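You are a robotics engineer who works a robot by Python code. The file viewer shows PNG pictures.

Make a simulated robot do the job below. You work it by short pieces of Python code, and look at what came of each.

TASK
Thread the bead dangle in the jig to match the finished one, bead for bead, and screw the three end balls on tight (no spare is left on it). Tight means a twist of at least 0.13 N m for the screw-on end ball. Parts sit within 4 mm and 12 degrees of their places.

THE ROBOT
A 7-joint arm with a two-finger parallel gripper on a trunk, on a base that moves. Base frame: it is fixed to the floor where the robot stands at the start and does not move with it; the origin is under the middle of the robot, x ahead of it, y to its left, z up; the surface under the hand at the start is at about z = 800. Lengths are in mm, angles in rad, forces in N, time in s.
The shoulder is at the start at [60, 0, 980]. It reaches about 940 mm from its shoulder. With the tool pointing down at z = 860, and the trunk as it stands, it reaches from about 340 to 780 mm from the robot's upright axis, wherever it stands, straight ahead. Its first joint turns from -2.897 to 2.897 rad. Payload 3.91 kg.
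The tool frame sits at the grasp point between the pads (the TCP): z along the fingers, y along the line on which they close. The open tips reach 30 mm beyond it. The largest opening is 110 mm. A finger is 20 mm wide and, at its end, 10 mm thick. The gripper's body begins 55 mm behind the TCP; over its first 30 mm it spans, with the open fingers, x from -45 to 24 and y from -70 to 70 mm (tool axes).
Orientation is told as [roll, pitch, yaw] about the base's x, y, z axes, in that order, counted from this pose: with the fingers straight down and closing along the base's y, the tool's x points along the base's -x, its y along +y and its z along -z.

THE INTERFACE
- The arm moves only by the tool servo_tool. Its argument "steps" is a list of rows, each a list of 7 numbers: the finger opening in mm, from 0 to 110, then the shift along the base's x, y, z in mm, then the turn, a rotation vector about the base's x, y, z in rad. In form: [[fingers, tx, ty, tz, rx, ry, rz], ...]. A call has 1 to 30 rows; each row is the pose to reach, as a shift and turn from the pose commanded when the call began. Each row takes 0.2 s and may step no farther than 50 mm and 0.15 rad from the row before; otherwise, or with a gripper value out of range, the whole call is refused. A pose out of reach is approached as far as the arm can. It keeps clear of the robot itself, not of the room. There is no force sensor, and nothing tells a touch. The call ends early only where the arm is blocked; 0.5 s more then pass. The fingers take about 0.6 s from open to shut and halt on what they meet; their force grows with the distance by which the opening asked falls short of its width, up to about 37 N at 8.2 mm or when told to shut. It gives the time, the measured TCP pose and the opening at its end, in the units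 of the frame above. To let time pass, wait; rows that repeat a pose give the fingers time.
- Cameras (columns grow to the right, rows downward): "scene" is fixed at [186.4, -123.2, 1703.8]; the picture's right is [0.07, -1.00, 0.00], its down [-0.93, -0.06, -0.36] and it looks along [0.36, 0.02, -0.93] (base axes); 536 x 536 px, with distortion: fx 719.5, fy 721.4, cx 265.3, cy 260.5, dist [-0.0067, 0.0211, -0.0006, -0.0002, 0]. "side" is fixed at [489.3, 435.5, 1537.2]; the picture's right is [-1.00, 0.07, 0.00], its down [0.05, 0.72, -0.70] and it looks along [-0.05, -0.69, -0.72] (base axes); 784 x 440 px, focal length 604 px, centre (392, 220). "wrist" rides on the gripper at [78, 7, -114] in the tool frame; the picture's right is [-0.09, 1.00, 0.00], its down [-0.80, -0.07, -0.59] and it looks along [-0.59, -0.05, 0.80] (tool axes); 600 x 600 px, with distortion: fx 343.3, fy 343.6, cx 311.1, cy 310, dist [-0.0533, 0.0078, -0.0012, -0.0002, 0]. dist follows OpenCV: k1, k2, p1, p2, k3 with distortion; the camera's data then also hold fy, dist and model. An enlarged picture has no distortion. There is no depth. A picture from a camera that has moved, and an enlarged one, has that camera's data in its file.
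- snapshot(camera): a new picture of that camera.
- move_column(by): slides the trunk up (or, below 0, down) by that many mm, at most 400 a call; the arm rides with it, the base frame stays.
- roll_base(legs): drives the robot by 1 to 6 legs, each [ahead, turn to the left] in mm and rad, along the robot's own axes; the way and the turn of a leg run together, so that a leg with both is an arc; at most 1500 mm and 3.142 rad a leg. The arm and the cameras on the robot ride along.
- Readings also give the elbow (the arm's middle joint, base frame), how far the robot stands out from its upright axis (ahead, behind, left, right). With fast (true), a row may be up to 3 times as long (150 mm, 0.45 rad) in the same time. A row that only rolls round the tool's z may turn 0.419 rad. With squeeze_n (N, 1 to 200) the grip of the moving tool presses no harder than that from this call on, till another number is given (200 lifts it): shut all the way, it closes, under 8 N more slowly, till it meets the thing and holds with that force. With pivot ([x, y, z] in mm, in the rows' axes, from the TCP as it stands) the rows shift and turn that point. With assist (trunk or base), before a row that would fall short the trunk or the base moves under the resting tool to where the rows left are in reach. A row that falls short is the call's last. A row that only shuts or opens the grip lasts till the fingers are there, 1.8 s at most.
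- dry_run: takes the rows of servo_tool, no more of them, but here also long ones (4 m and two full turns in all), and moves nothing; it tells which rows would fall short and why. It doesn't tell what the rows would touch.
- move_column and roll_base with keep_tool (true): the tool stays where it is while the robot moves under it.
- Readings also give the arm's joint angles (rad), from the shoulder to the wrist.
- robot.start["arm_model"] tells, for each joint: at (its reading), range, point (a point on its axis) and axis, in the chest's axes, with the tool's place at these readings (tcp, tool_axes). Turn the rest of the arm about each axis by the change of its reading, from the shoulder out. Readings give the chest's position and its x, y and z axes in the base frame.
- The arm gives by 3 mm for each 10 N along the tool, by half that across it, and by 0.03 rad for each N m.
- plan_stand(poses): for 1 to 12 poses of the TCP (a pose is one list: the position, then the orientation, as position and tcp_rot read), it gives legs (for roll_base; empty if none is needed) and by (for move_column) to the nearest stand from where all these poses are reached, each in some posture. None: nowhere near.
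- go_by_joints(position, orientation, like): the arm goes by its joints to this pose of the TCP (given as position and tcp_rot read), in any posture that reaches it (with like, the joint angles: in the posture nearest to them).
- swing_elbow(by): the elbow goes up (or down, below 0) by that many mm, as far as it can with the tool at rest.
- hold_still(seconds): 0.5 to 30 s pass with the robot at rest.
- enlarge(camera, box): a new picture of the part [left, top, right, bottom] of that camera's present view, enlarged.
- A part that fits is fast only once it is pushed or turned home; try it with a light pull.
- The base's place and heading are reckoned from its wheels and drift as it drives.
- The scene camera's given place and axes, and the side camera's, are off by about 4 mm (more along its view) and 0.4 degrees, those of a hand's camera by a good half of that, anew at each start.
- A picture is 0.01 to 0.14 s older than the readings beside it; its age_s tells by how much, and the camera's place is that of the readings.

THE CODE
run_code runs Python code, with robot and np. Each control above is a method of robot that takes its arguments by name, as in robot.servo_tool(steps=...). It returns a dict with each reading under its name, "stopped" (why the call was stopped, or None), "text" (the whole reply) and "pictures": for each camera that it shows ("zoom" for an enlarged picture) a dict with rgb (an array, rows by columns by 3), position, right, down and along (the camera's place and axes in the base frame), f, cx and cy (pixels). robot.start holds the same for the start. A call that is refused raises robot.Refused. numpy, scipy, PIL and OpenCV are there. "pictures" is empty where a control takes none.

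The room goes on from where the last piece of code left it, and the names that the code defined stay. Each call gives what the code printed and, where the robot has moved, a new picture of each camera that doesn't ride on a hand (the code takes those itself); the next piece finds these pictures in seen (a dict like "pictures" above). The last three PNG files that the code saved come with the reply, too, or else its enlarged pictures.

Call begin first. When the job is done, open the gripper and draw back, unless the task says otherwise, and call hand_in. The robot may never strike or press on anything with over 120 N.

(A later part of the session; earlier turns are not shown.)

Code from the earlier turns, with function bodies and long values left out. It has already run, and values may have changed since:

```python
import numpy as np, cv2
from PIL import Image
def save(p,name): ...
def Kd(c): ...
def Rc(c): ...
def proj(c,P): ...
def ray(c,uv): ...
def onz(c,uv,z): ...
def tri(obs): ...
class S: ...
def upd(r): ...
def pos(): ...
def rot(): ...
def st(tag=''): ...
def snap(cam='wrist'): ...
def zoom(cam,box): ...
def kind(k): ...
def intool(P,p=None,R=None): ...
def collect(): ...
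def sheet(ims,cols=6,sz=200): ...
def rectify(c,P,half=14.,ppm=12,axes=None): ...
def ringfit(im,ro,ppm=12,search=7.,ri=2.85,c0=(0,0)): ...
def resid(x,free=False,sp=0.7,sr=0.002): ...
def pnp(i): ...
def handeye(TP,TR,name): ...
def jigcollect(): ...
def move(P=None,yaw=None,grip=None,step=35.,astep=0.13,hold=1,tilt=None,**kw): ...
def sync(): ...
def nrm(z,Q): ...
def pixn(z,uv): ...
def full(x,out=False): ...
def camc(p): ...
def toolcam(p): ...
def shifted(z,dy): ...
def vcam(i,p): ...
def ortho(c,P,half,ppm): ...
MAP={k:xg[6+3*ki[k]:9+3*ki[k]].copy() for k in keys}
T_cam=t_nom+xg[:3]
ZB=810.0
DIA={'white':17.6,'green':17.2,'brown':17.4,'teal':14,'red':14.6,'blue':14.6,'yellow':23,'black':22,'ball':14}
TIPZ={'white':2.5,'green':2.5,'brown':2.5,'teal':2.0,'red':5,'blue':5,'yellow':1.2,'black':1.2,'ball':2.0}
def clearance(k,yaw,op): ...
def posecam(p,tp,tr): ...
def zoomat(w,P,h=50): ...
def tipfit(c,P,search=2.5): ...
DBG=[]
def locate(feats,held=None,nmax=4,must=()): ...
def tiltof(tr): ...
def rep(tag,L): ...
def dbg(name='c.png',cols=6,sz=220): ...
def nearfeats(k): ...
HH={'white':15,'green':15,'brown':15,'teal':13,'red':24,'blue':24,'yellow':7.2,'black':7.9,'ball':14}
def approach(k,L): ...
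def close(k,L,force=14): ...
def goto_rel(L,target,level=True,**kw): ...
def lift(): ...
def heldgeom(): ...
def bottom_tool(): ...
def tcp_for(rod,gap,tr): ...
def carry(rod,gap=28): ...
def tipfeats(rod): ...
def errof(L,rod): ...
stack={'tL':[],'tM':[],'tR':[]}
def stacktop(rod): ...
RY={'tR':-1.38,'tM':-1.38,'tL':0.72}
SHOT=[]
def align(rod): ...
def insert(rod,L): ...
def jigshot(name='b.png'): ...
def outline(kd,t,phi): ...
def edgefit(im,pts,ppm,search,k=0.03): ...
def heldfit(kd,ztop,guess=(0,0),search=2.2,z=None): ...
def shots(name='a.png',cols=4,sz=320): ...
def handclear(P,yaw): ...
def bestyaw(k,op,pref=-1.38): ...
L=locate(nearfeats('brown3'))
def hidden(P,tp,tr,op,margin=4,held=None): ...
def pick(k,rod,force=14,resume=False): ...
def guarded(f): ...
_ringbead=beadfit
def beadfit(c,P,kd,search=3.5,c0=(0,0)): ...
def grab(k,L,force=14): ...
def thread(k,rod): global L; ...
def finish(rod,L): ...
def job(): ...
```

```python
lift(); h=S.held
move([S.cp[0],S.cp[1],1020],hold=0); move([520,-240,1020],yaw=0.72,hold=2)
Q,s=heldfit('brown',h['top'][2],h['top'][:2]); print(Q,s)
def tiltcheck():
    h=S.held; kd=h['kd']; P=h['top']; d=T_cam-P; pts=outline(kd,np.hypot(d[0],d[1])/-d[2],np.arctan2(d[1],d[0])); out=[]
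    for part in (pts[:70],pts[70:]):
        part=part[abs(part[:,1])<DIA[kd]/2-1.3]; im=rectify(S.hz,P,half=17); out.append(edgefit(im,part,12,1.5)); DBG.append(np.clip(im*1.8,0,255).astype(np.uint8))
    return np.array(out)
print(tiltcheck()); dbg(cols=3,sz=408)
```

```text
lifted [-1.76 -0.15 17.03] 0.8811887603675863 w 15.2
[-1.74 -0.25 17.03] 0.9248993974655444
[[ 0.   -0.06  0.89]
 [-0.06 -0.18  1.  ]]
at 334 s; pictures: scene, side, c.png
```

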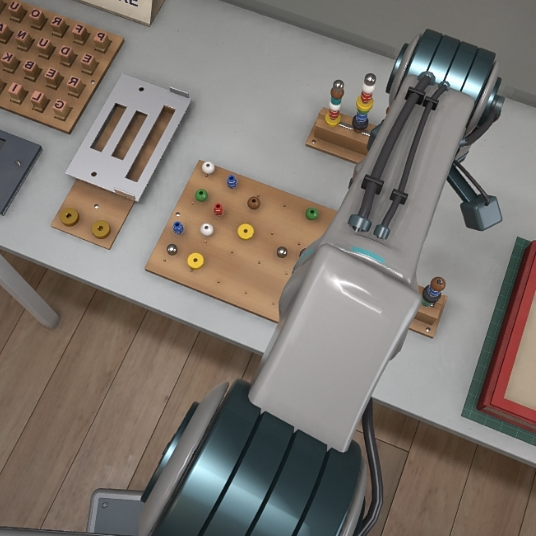

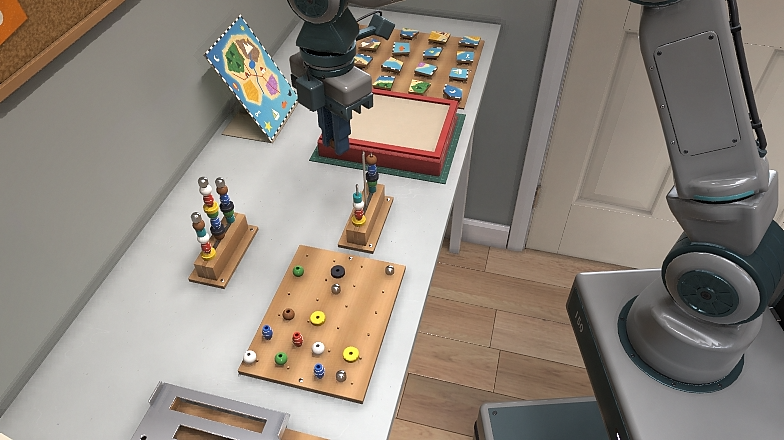

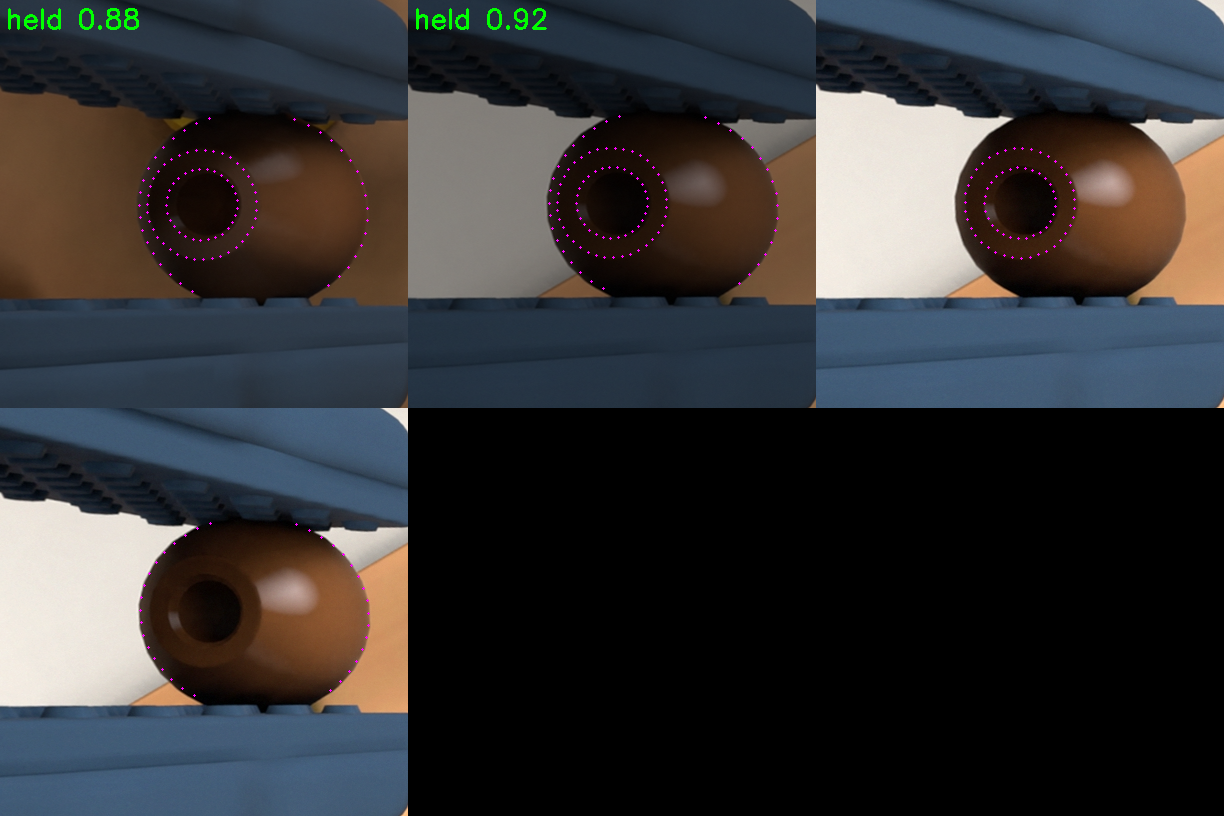

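```python
S.held['top']=np.array([-1.75,-0.2,17.03])
def grab(k,L,force=14):
    kd=kind(k); Q0=(MAP[k]-L['p'])@L['R']; Q=close(k,L,force); SHOT.append(S.hz['rgb'])
    assert abs(S.last['gripper_width']-DIA[kd]+1.0)<1.8
    assert abs(Q[0]-Q0[0])<1.3 and abs(Q[1])<0.7
    lift(); h=S.held
    assert np.abs(h['top']-Q).max()<0.7
def pick(k,rod,force=14,resume=False):
    kd=kind(k); op=DIA[kd]+8; yw,cl=bestyaw(k,op,pref=RY[rod]); print('==',k,'yaw %.2f clear %.1f'%(yw,cl)); assert cl>1.5
    if not resume:
        assert S.cp[2]>1000
        move([*MAP[k][:2],S.cp[2]],yaw=yw,grip=op,hold=0)
    move([*MAP[k][:2],870],yaw=yw,step=30,hold=2); L=locate(nearfeats(k),must=(k,))
    assert k in L['used'] and np.abs(L['res']).max()<0.5,(L['used'],L['res'])
    zt=ZB+TIPZ[kd]+29.8
    goto_rel(L,[*MAP[k][:2],868],hold=0)
    move(S.cp+[0,0,zt+4-868],step=10,hold=2); L=locate(nearfeats(k),must=(k,))
    goto_rel(L,[*MAP[k][:2],zt],step=2.5,hold=2,level=False); L=locate(nearfeats(k),must=(k,))
    e=np.r_[MAP[k][:2],zt]-L['p']
    if np.abs(e).max()>0.6:
        move(S.cp+0.7*e,hold=2); L=locate(nearfeats(k),must=(k,))
    rep('at',L); assert np.abs(L['res']).max()<0.6
    grab(k,L,force)
def job():
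    global L
    L=align('tL'); L=insert('tL',L); finish('tL',L)
    pick('brown1','tM'); L=align('tM'); L=insert('tM',L)
guarded(job); print(stack)
```

```text
held [ 0.02 -0.1   0.  ] 0.9371380085596959
g30 p [ 493.13 -235.95  984.74] p-cmd [0.03 1.69 1.49] tilt mrad [-0.15  0.92] used ['tL', 'tM', 'tR'] maxres 0.11
g2 [-0.55 -1.37  1.64] ['tM', 'tR']
g2 [ 0.45 -0.21  1.8 ] ['tM', 'tR']
in [ 0.02 -0.04  0.  ] 0.91 [ 0.78  0.1  -3.33]
release at 902.5, stack top 900.5
hand clearance 96
== brown1 yaw -0.55 clear 5.2
at p [602.82 -81.23 843.02] p-cmd [0.62 0.33 1.09] tilt mrad [ 4.49 -0.71] used ['brown1', 'yellow2', 'red1', 'green2'] maxres 0.12
width 15.4
in tool before [ 0.85 -0.61 18.19] after [ 0.57 -0.05 18.19] 0.8200235093957581
lifted [ 0.71 -0.21 18.19] 0.9174971591110579 w 15.4
held [-0.04  0.02  0.  ] 0.9406219187999345
g30 p [ 482.98 -272.16 1019.61] p-cmd [0.33 1.01 0.85] tilt mrad [-0.42 -7.08] used ['tM', 'tL'] maxres 0.05
g2 [0.35 0.82 2.85] ['tL']
g2 [ 0.56 -0.23  2.55] ['tL']
in [0.02 0.02 0.  ] 0.94 [-0.66 -1.14 -3.88]
{'tL': ['yellow', 'red', 'white', 'teal', 'brown'], 'tM': [], 'tR': ['teal', 'green', 'black', 'blue', 'brown']}
at 367 s; pictures: scene, side, a.png, b.png, c.png
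```

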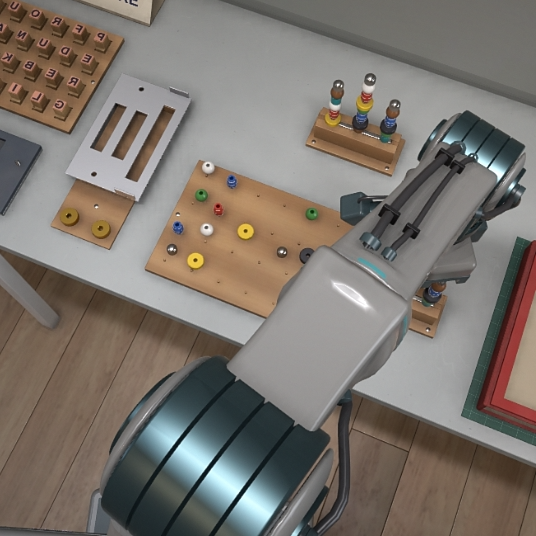

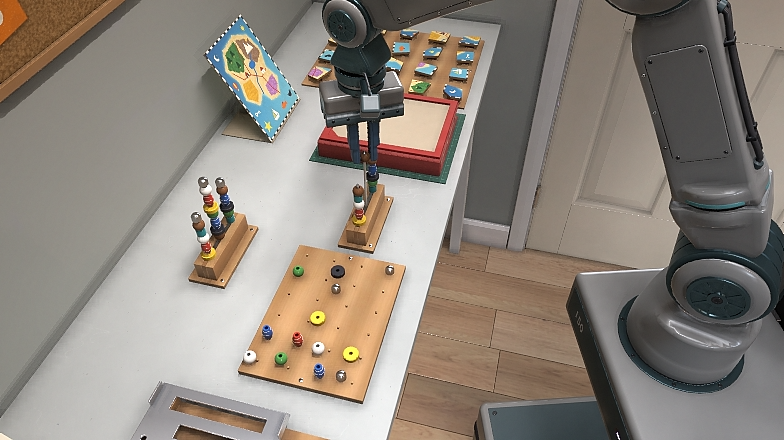

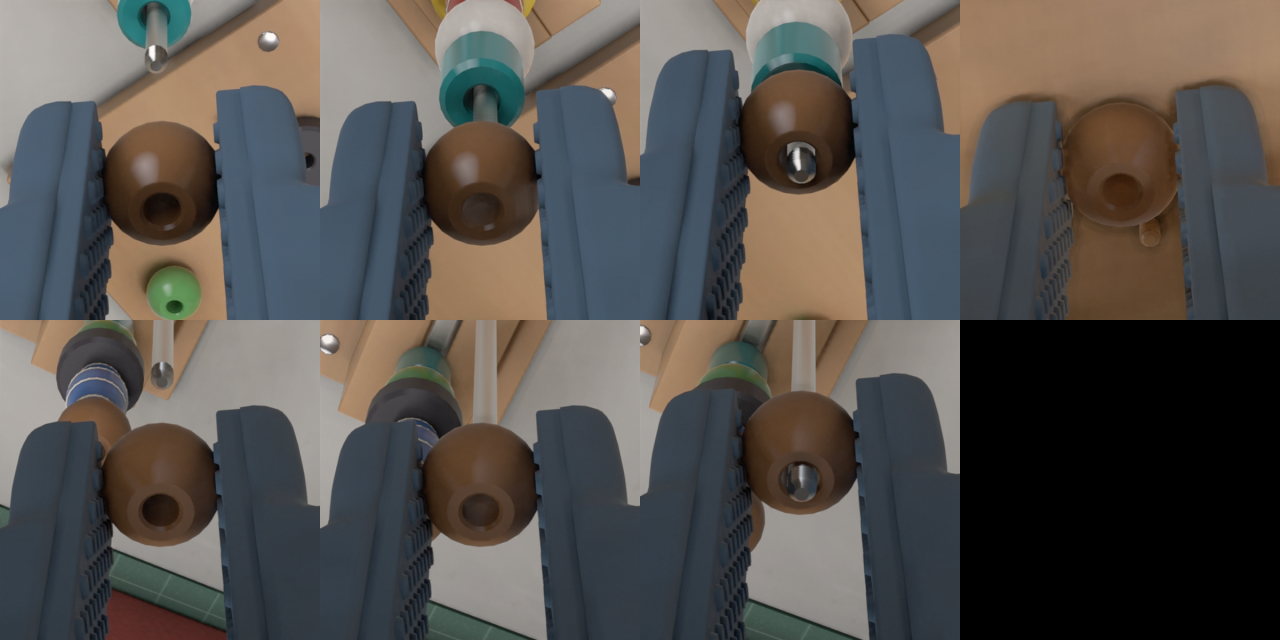

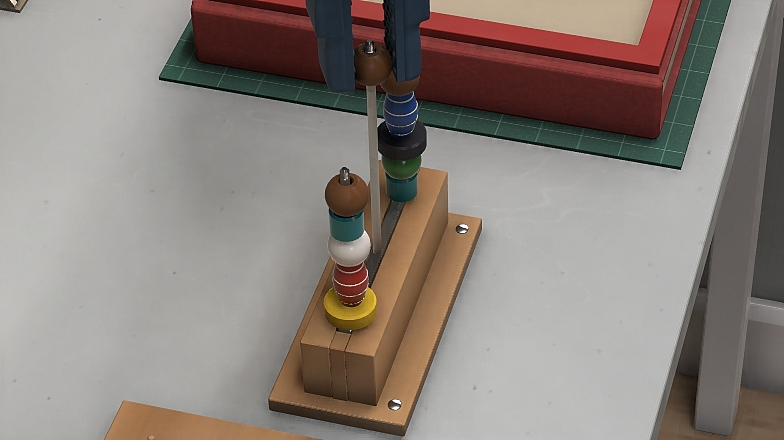

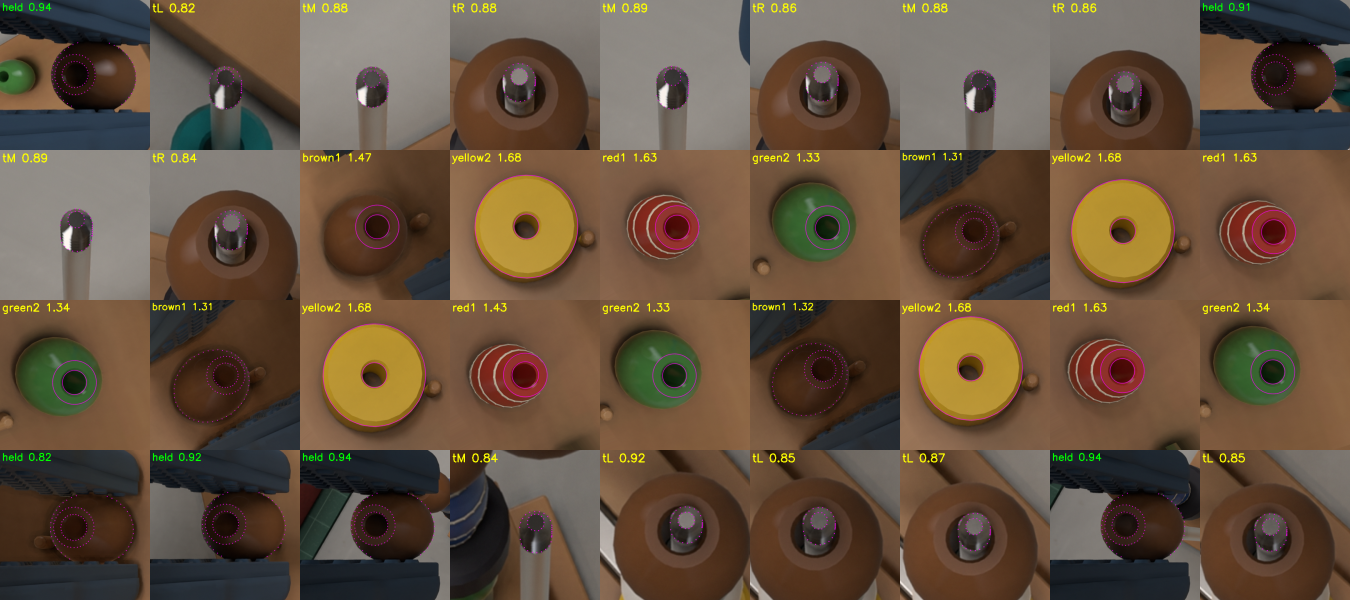

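```python
_finish=finish
def finish(rod,L):
    e=errof(L,rod)
    if np.linalg.norm(e[:2])>0.6: move(S.cp+[-0.6*e[0],-0.6*e[1],0],hold=1)
    _finish(rod,L)
def job():
    global L
    finish('tM',L); jigshot('d.png'); thread('black1','tM')
guarded(job); print(stack)
```

```text
release at 882.2, stack top 841.3
hand clearance 27
== black1 yaw -1.85 clear 5.5
at p [ 530.52 -158.38  841.95] p-cmd [-0.53  0.22  1.56] tilt mrad [ 2.93 -2.96] used ['black1', 'green1'] maxres 0.08
width 21.1
in tool before [ 0.47  0.13 24.37] after [ 0.19 -0.33 24.37] 0.8064561886768892
lifted [ 0.21 -0.19 24.37] 0.8313729232156656 w 21.1
held [-0.04  0.02  0.  ] 0.8344390796002895
g30 p [ 482.32 -272.62 1017.79] p-cmd [-0.26  0.06 -0.04] tilt mrad [3.67 1.91] used ['tM', 'tL'] maxres 0.05
g2 [ 0.89 -0.58  2.19] ['tL']
g2 [-0.24  0.34  2.11] ['tL']
in [-0.04  0.02  0.  ] 0.79 [-0.2   0.39 -2.66]
release at 883.1, stack top 856.3
{'tL': ['yellow', 'red', 'white', 'teal', 'brown'], 'tM': ['brown', 'black'], 'tR': ['teal', 'green', 'black', 'blue', 'brown']}
at 399 s; pictures: scene, side, a.png, b.png, c.png
```

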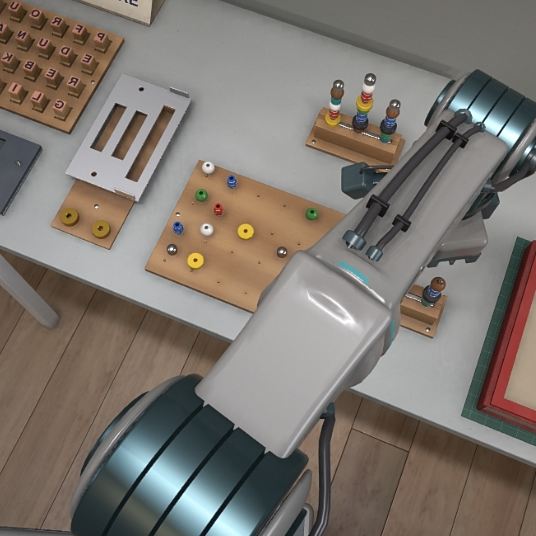

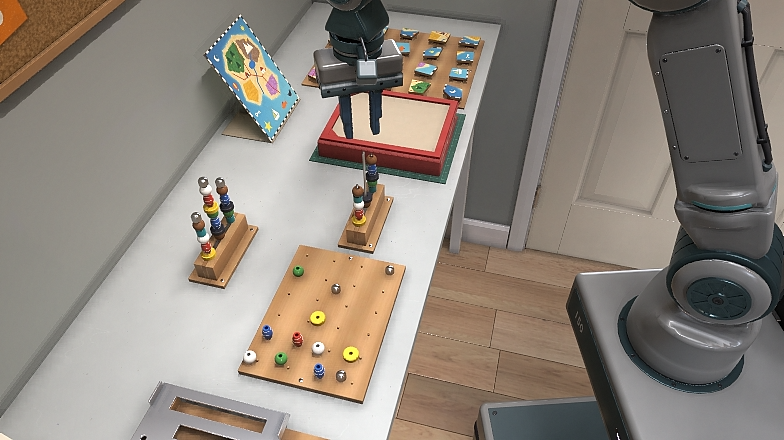

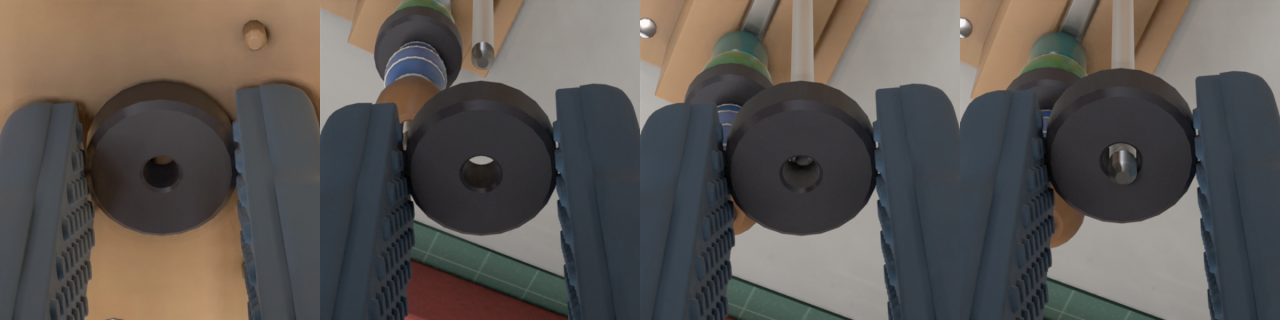

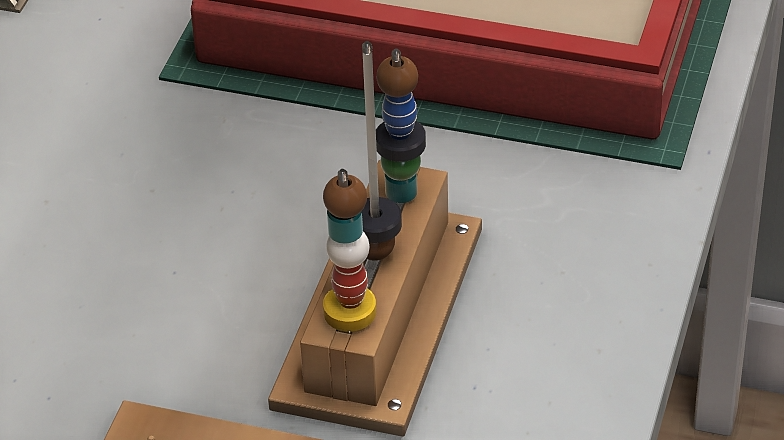

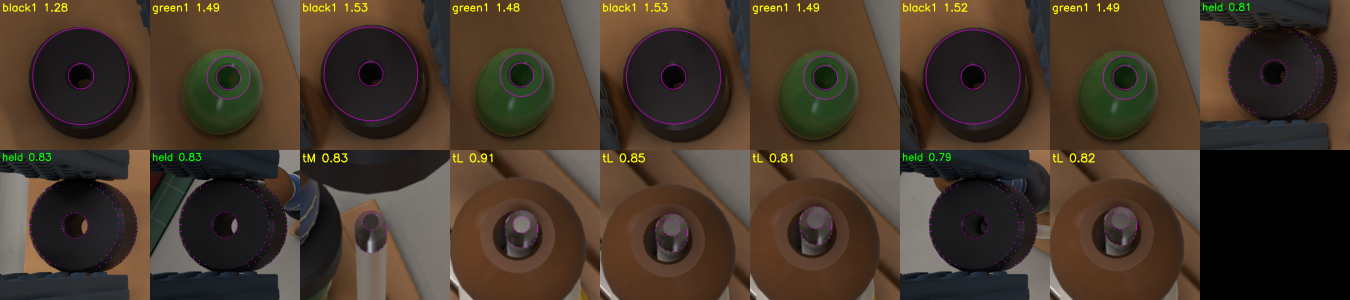

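```python
def job():
    thread('blue2','tM'); thread('green1','tM')
guarded(job); print(stack)
```

```text
hand clearance 171
== blue2 yaw -0.60 clear 5.4
at p [556.32  15.99 844.32] p-cmd [0.69 0.02 0.64] tilt mrad [0.08 3.15] used ['yellow3'] maxres 0.01
width 13.1
in tool before [ 0.41  0.35 10.49] after [ 0.31 -0.53 10.49] 0.90669747558916
lifted [ 0.15 -0.33 10.49] 0.8944970434627526 w 13.1
held [ 0.02 -0.04  0.  ] 0.8931957950923621
g30 p [ 483.41 -272.2  1021.58] p-cmd [0.65 0.42 1.52] tilt mrad [ 4.06 -0.11] used ['tM', 'tL'] maxres 0.05
g2 [-0.37  0.34  0.6 ] ['tL']
in [ 0.02 -0.04  0.  ] 0.91 [-0.49  0.63 -1.96]
Traceback (most recent call last):
  File "code34", line 33, in guarded
    try: f()
         ~^^
  File "code42", line 3, in job
    thread('blue2','tM'); thread('green1','tM')
    ~~~~~~^^^^^^^^^^^^^^
  File "code37", line 4, in thread
    pick(k,rod); L=align(rod); L=insert(rod,L); finish(rod,L)
                                 ~~~~~~^^^^^^^
  File "code28", line 45, in insert
    assert np.abs(Q-h['top']).max()<0.9 and e[2]<-2.2
           ^^^^^^^^^^^^^^^^^^^^^^^^^^^^^^^^^^^^^^^^^^
AssertionError
{'tL': ['yellow', 'red', 'white', 'teal', 'brown'], 'tM': ['brown', 'black'], 'tR': ['teal', 'green', 'black', 'blue', 'brown']}
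at 417 s; pictures: scene, side, a.png, b.png, c.png
```

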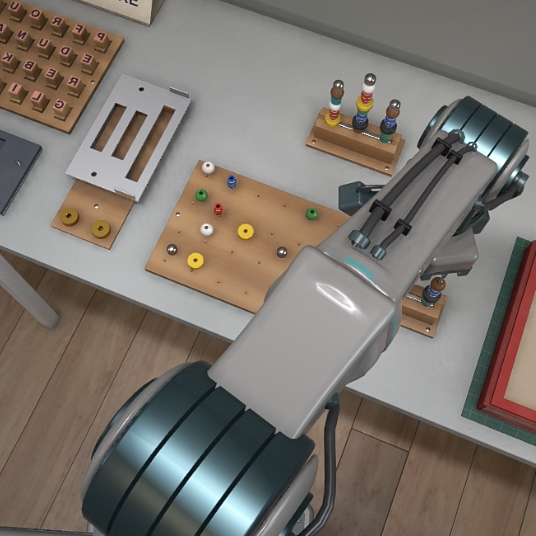

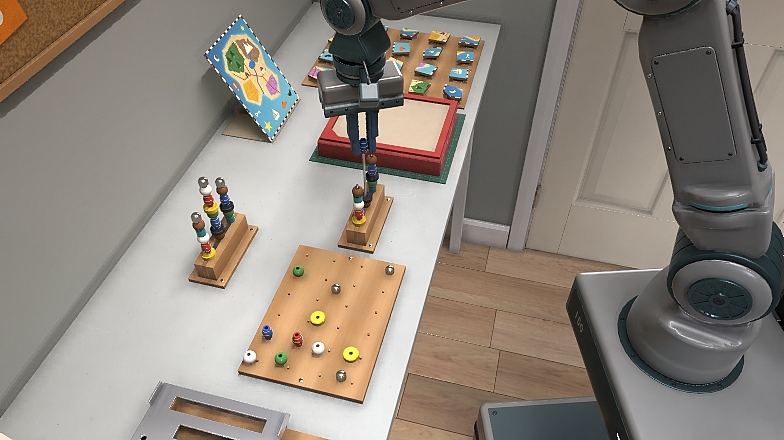

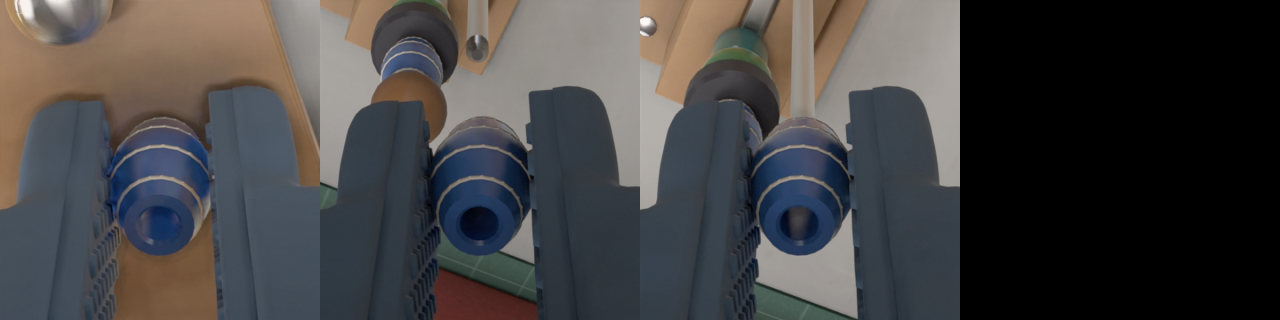

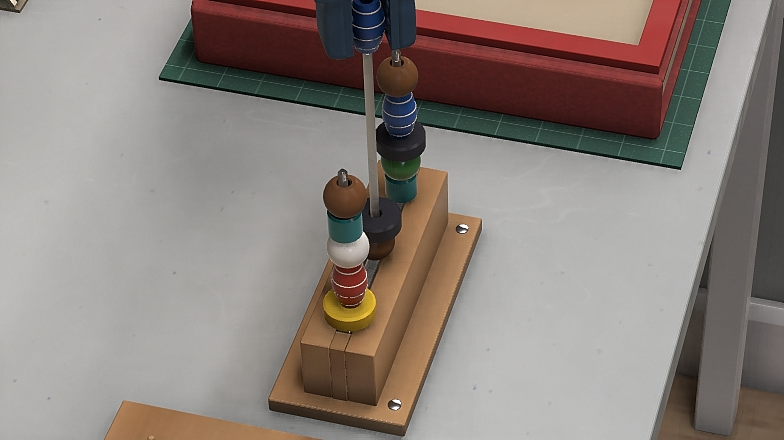

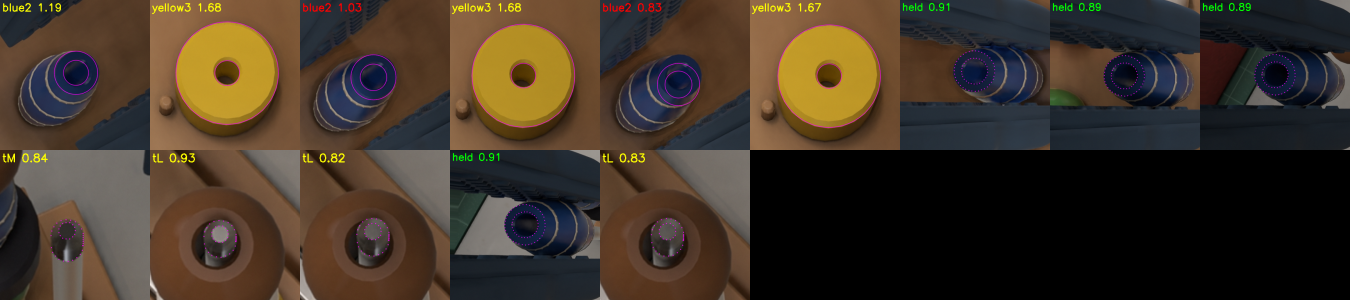

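```python
def deeper(rod,dz=3.):
    h=S.held
    move(S.cp+[0,0,-dz],step=1.2,hold=2)
    Q,s=heldfit(h['kd'],h['top'][2],h['top'][:2]); SHOT.append(S.hz['rgb'])
    L2=locate(tipfeats(rod)[1:],held=heldgeom()); e=errof(L2,rod); print('in',Q-h['top'],round(s,2),e)
    return L2,e,np.abs(Q-h['top']).max()
def through(rod,e):
    h=S.held; zb=e[2]+MAP[rod][2]; below=29.8-bottom_tool()[2]
    d=min(HH[h['kd']]+2,zb-(stacktop(rod)+2.0+max(below,0)))
    if d>0.3: move(S.cp+[0,0,-d],step=3,hold=2)
    w=toolcam(snap()); SHOT.append(zoomat(w,h['top'])['rgb'])
def insert(rod,L):
    h=S.held; e=errof(L,rod)
    move(S.cp+[-0.6*e[0],-0.6*e[1],-max(0,min(1.0,e[2]-1))],hold=0)
    dz=errof(L,rod)[2]+S.cp[2]-L['cmd'][2]
    L2,e,sh=deeper(rod,dz+4.0); assert sh<0.9
    if e[2]>-2.4:
        z0=e[2]; L2,e,sh=deeper(rod,2.5); assert sh<0.9 and e[2]<-3
    through(rod,e); return L2
def job():
    global L
    L,e,sh=deeper('tM'); assert sh<0.5 and e[2]<-3.8
    through('tM',e); finish('tM',L); thread('green1','tM')
guarded(job); print(stack)
```

```text
in [ 0.08 -0.04  0.  ] 0.9 [-0.4  -0.32 -4.63]
release at 880.9, stack top 864.2
hand clearance 31
== green1 yaw -1.40 clear 18.3
at p [ 590.58 -161.    842.15] p-cmd [-0.05 -0.26  0.03] tilt mrad [-3.21 -0.4 ] used ['green1'] maxres 0.01
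width 16.2
in tool before [ 0.34  0.41 17.28] after [-0.3  -0.41 17.28] 0.8798612418128956
lifted [-0.28 -0.45 17.28] 0.9053789987932455 w 16.2
held [ 0.08 -0.04  0.  ] 0.9237554454795738
g30 p [ 483.32 -272.01 1017.68] p-cmd [ 0.58  0.06 -0.17] tilt mrad [-2.14  1.19] used ['tM', 'tL'] maxres 0.05
g2 [-0.12 -0.18  3.52] ['tL']
in [0.02 0.02 0.  ] 0.91 [-0.17  0.18 -4.62]
release at 890.2, stack top 888.2
{'tL': ['yellow', 'red', 'white', 'teal', 'brown'], 'tM': ['brown', 'black', 'blue', 'green'], 'tR': ['teal', 'green', 'black', 'blue', 'brown']}
at 452 s; pictures: scene, side, a.png, b.png, c.png
```

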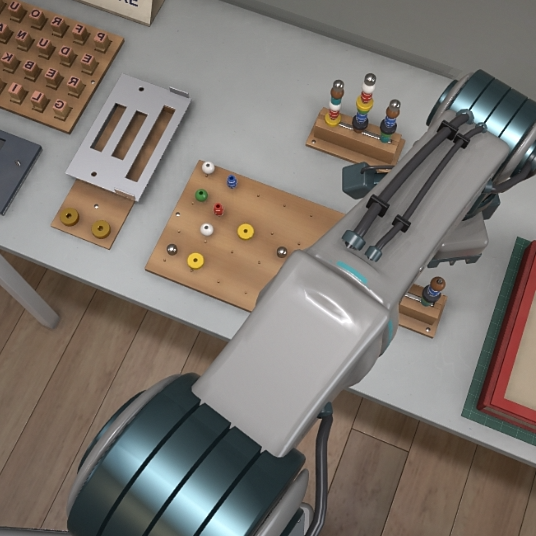

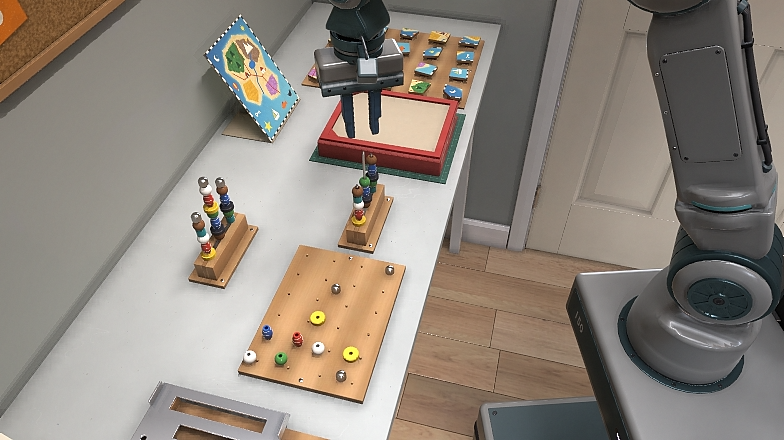

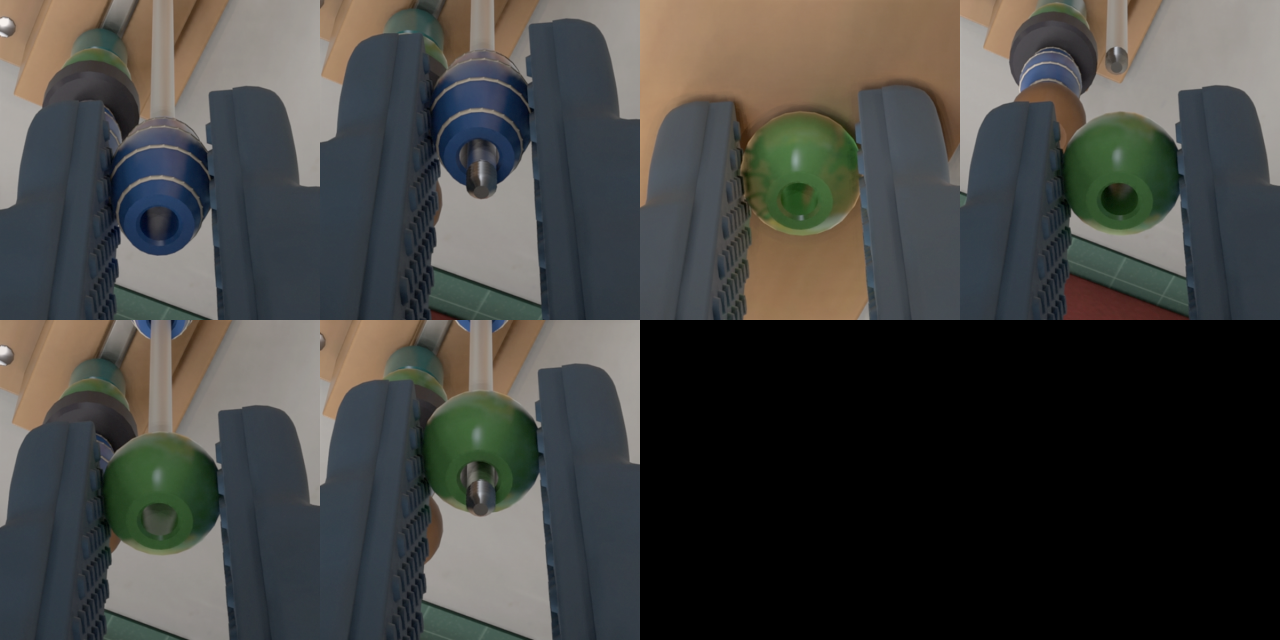

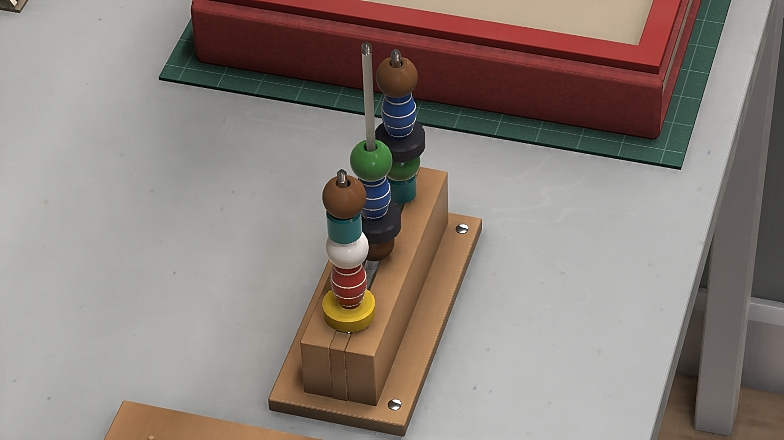

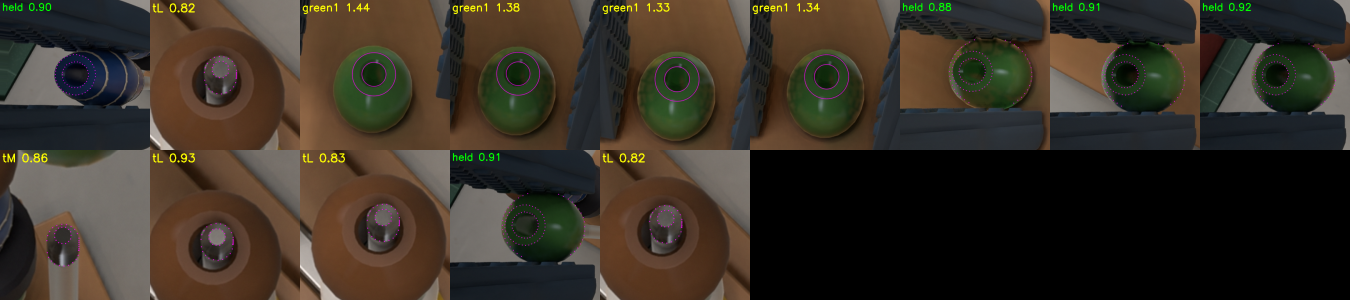

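```python
def beadfit(c,P,kd,search=3.5,c0=(0,0)):
    Q,s,im=_ringbead(c,P,kd,search,c0)
    if s>1.25: return Q,s,im
    d=c['position']-P; pts=outline(kd,np.hypot(d[0],d[1])/abs(d[2]),np.arctan2(d[1],d[0]))
    im=rectify(c,P,half=18); x,y,s=edgefit(im,pts,12,2.2)
    return np.array(P)+[x,y,0],s+0.45,im
def job():
    thread('yellow3','tM'); thread('red1','tM')
guarded(job); print(stack)
```

```text
hand clearance 144
== yellow3 yaw 0.20 clear 2.6
at p [513.75 -11.07 841.1 ] p-cmd [-0.93 -0.08  0.61] tilt mrad [1.7  4.75] used ['yellow3'] maxres 0.03
width 20.0
in tool before [-0.18  0.49 24.07] after [-0.64 -0.03 24.07] 0.8534389545977199
lifted [-0.62 -0.07 24.07] 0.8541902770158418 w 20.0
held [-0.04 -0.28  0.  ] 0.8575226089006492
g30 p [ 481.95 -271.77 1016.86] p-cmd [-0.35  0.11  0.03] tilt mrad [-3.7   0.04] used ['tM', 'tL'] maxres 0.03
g2 [-0.1  -0.18  3.17] ['tL']
in [-0.04 -0.28  0.  ] 0.86 [ 0.28  0.29 -3.69]
release at 905.2, stack top 903.2
hand clearance 110
== red1 yaw 0.05 clear 5.0
at p [586.09 -35.43 844.49] p-cmd [ 0.06 -0.13  0.36] tilt mrad [1.91 5.29] used ['red1', 'white3', 'yellow2'] maxres 0.08
width 12.7
in tool before [-0.25  0.54 10.69] after [-0.41 -0.22 10.69] 0.9210029402053396
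lifted [-0.39 -0.2  10.69] 0.9461631710488149 w 12.7
held [-0.04  0.02  0.  ] 0.9493700424293265
g30 p [ 483.17 -272.12 1020.05] p-cmd [ 0.71  0.08 -0.2 ] tilt mrad [ 0.18 -7.84] used ['tM', 'tL'] maxres 0.03
g2 [-0.26  0.18  3.06] ['tL']
in [0.02 0.02 0.  ] 0.96 [-0.34 -0.04 -4.65]
release at 912.4, stack top 910.4
{'tL': ['yellow', 'red', 'white', 'teal', 'brown'], 'tM': ['brown', 'black', 'blue', 'green', 'yellow', 'red'], 'tR': ['teal', 'green', 'black', 'blue', 'brown']}
at 506 s; pictures: scene, side, a.png, b.png, c.png
```

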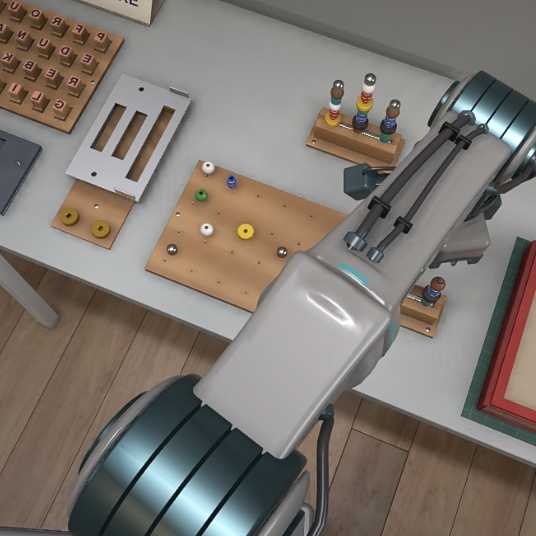

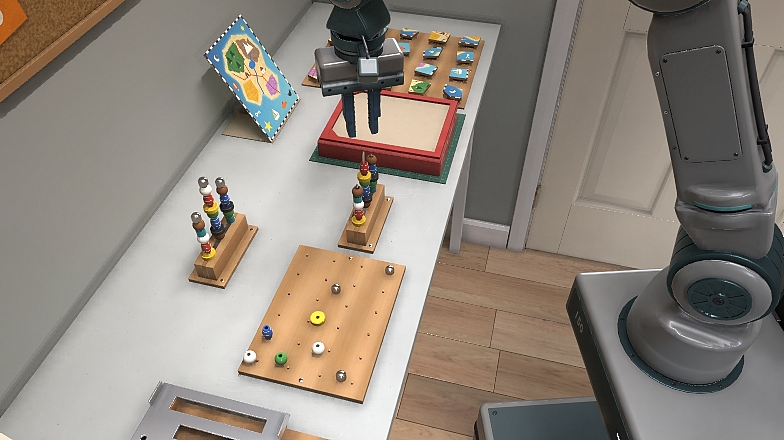

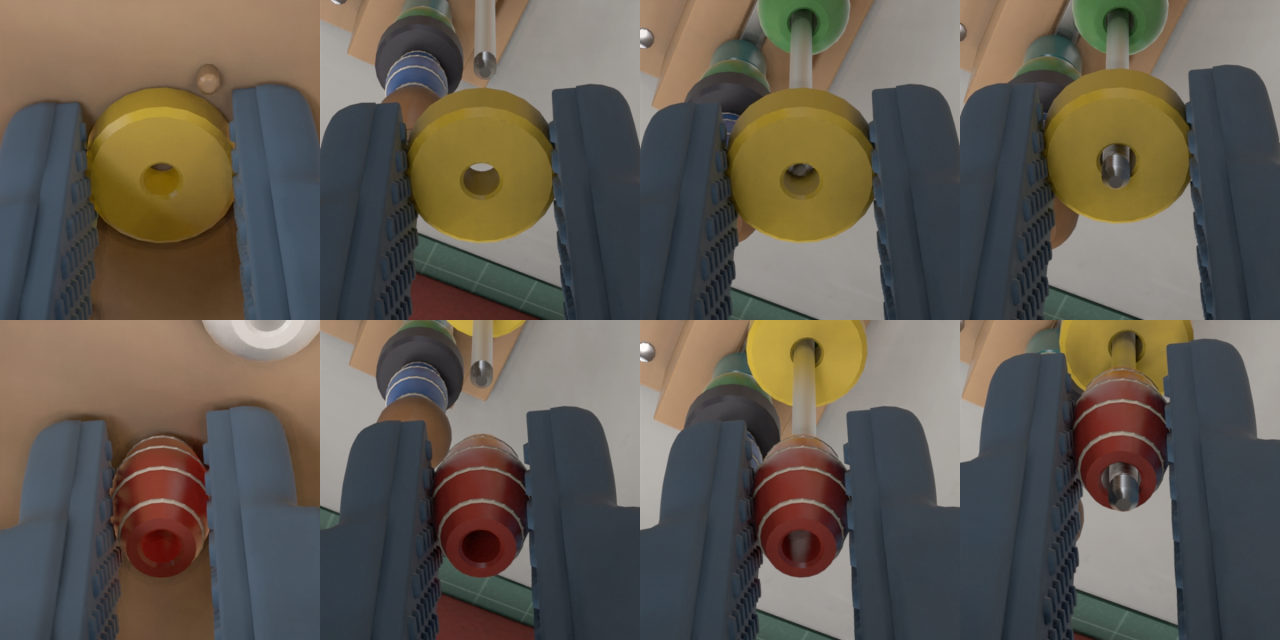

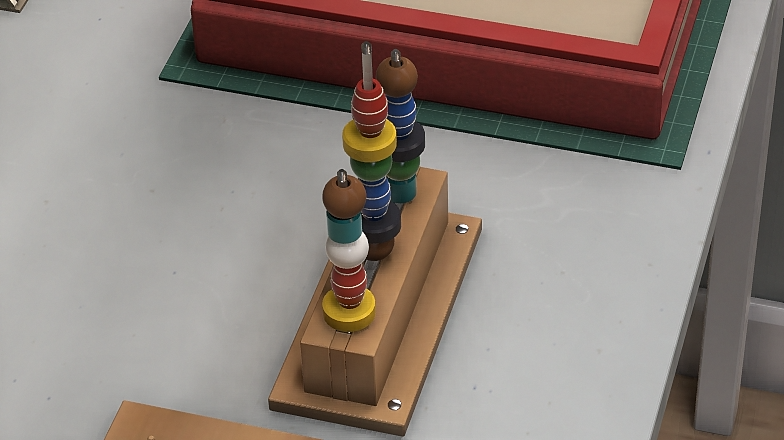

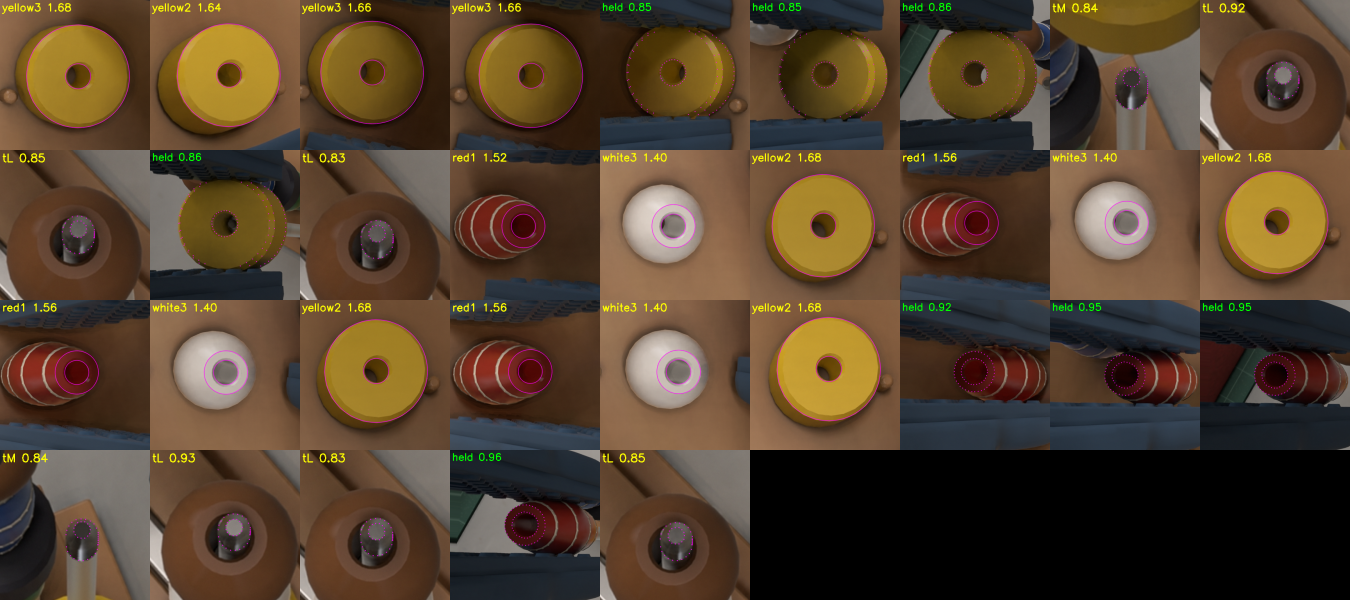

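```python
def job():
    thread('white1','tM')
guarded(job); print(stack)
def frontview(C,name,back=75,z=1005,h=110):
    "wrist view of a dangle from the robot's side, hand pitched forward"
    a=np.array([np.cos(-0.327),np.sin(-0.327)])
    move([S.cp[0],S.cp[1],max(S.cp[2],1030)],hold=0); move([*(np.array(C[:2])-back*a),1030],yaw=-0.327,grip=110,hold=0)
    move([*(np.array(C[:2])-back*a),z],tilt=S.tilt0+0.55*np.array([a[1],-a[0]]),hold=3)
    w=camc(snap()); z_=camc(zoomat(w,[C[0],C[1],905],h=h)); return w,z_
def frontrect(z_,C,name,half=75,ppm=8,zc=900):
    a=np.array([np.cos(-0.327),np.sin(-0.327),0]); b=np.cross(a,[0,0,1])
    im=rectify(z_,[C[0],C[1],zc],half=half,ppm=ppm,axes=(b,np.array([0,0,-1.])))
    for zz in range(830,976,10):
        y=int(half*ppm-(zz-zc)*ppm)
        if 0<y<im.shape[0]: im[y,::6]=(255,255,0); cv2.putText(im,str(zz),(5,y-3),0,0.5,(255,255,0),1)
    if name: Image.fromarray(im).save(name)
    return im
```

```text
hand clearance 93
== white1 yaw -0.35 clear 5.3
at p [651.09 -15.1  842.28] p-cmd [-0.51 -0.22  1.31] tilt mrad [-2.09  3.28] used ['white1', 'blue1', 'green2', 'white3'] maxres 0.16
width 16.4
in tool before [ 0.22  0.45 17.49] after [-0.12 -0.07 17.49] 0.7852796680377975
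lifted [-0.16 -0.17 17.49] 0.8539313256441547 w 16.4
held [ 0.02 -0.04  0.  ] 0.8711059430592581
g30 p [ 482.71 -272.41 1018.45] p-cmd [ 0.16 -0.09  0.4 ] tilt mrad [-3.54 -0.9 ] used ['tM', 'tL'] maxres 0.01
g2 [-0.21 -0.13  2.7 ] ['tL']
in [ 0.02 -0.04  0.  ] 0.87 [-0.18  0.29 -4.16]
release at 936.4, stack top 934.4
{'tL': ['yellow', 'red', 'white', 'teal', 'brown'], 'tM': ['brown', 'black', 'blue', 'green', 'yellow', 'red', 'white'], 'tR': ['teal', 'green', 'black', 'blue', 'brown']}
at 530 s; pictures: scene, side, a.png, b.png, c.png
```

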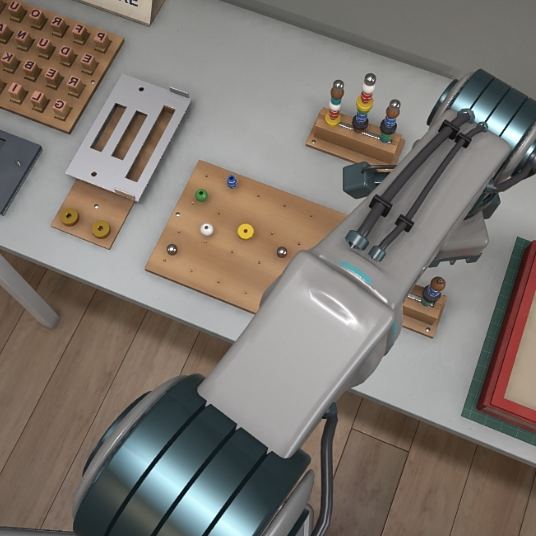

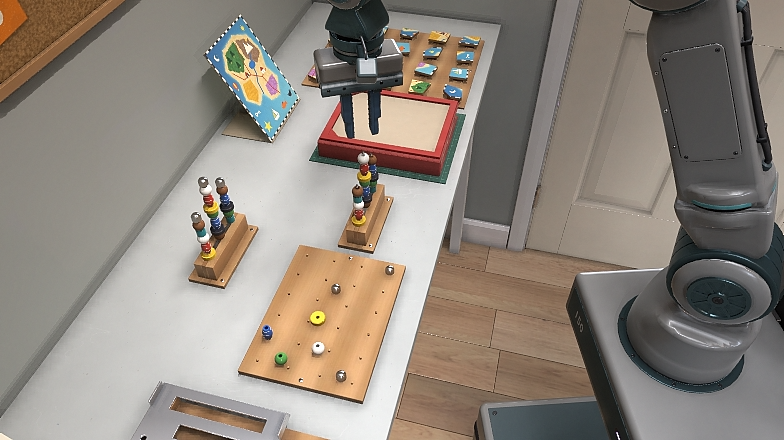

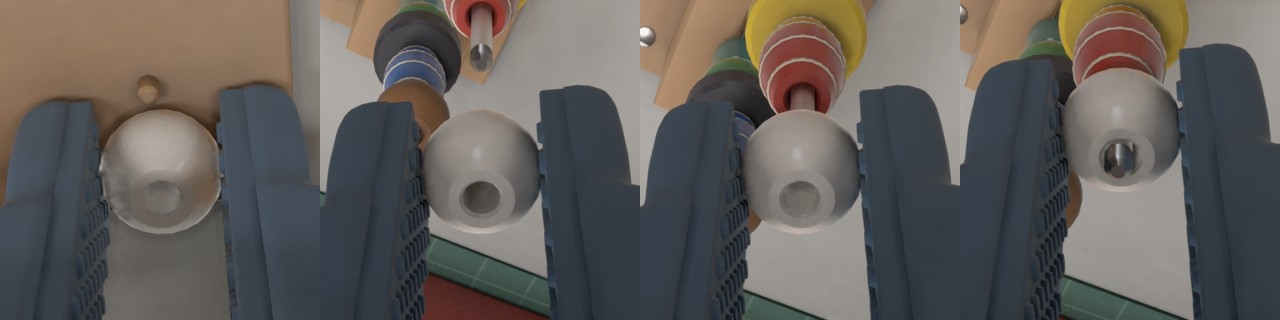

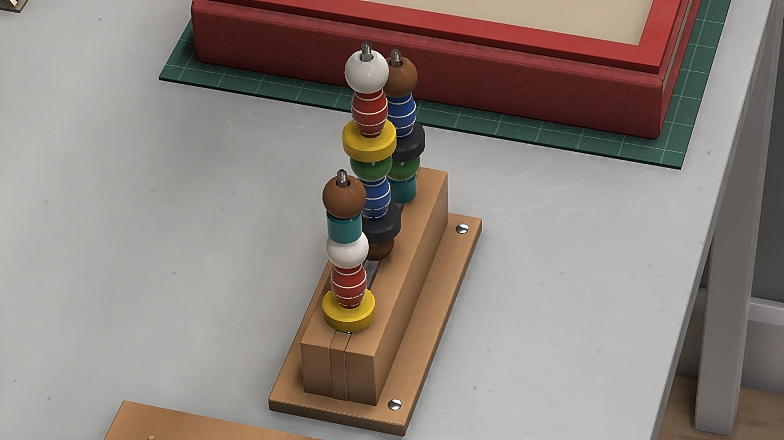

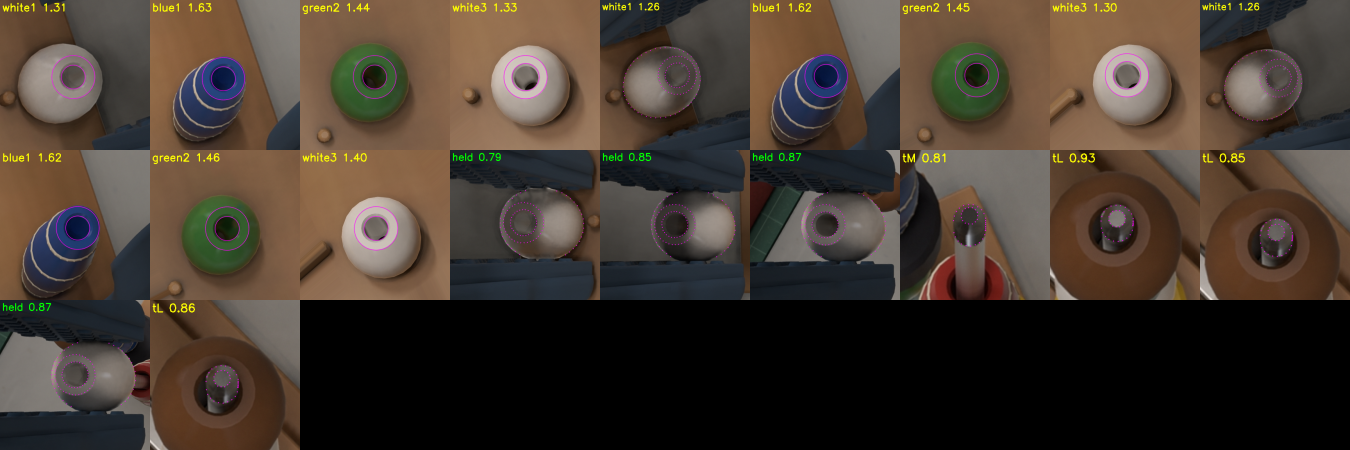

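```python
S.tilt0=S.tilt.copy(); print(S.tilt0)
w,zm2=frontview([711.5,-218],None,back=90,z=1000); st()
zs=[camc(zoomat(w,P)) for P in ([724,-182,918],[711.5,-218,952],[699.5,-254,918])]
Image.fromarray(np.hstack([z['rgb'][::-1,::-1][100:500,100:500] for z in zs])).save('a.png')
d=np.array([711.5,-218,958])-zs[1]['position']; print(d, -d[2]/np.hypot(d[0],d[1]))
a=np.r_[d[:2],0]; a/=np.linalg.norm(a); b=np.cross(a,[0,0,1]); dn=np.cross(d/np.linalg.norm(d),b)
im=rectify(zs[1],[711.5,-218,955],half=15,ppm=30,axes=(b,dn))
for g in range(-14,15): im[450+30*g,::10]=(255,0,0); im[::10,450+30*g]=(255,0,0)
Image.fromarray(im).save('b.png')
frontrect(zm2,[711.5,-218],'c.png');
```

```text
[ 0.01 -0.  ]
 t 534.9 pos [626.0, -188.0, 999.7] rot [0.003, -0.553, -0.324] w 109.9 stop None cmd [ 626.27 -189.09 1000.  ] j [0.496, 0.367, 0.22, 1.751, -0.178, 0.483, 0.147]
[201.49 -75.84 -98.89] 0.4593185778058534
at 535 s; pictures: scene, side, a.png, b.png, c.png
```

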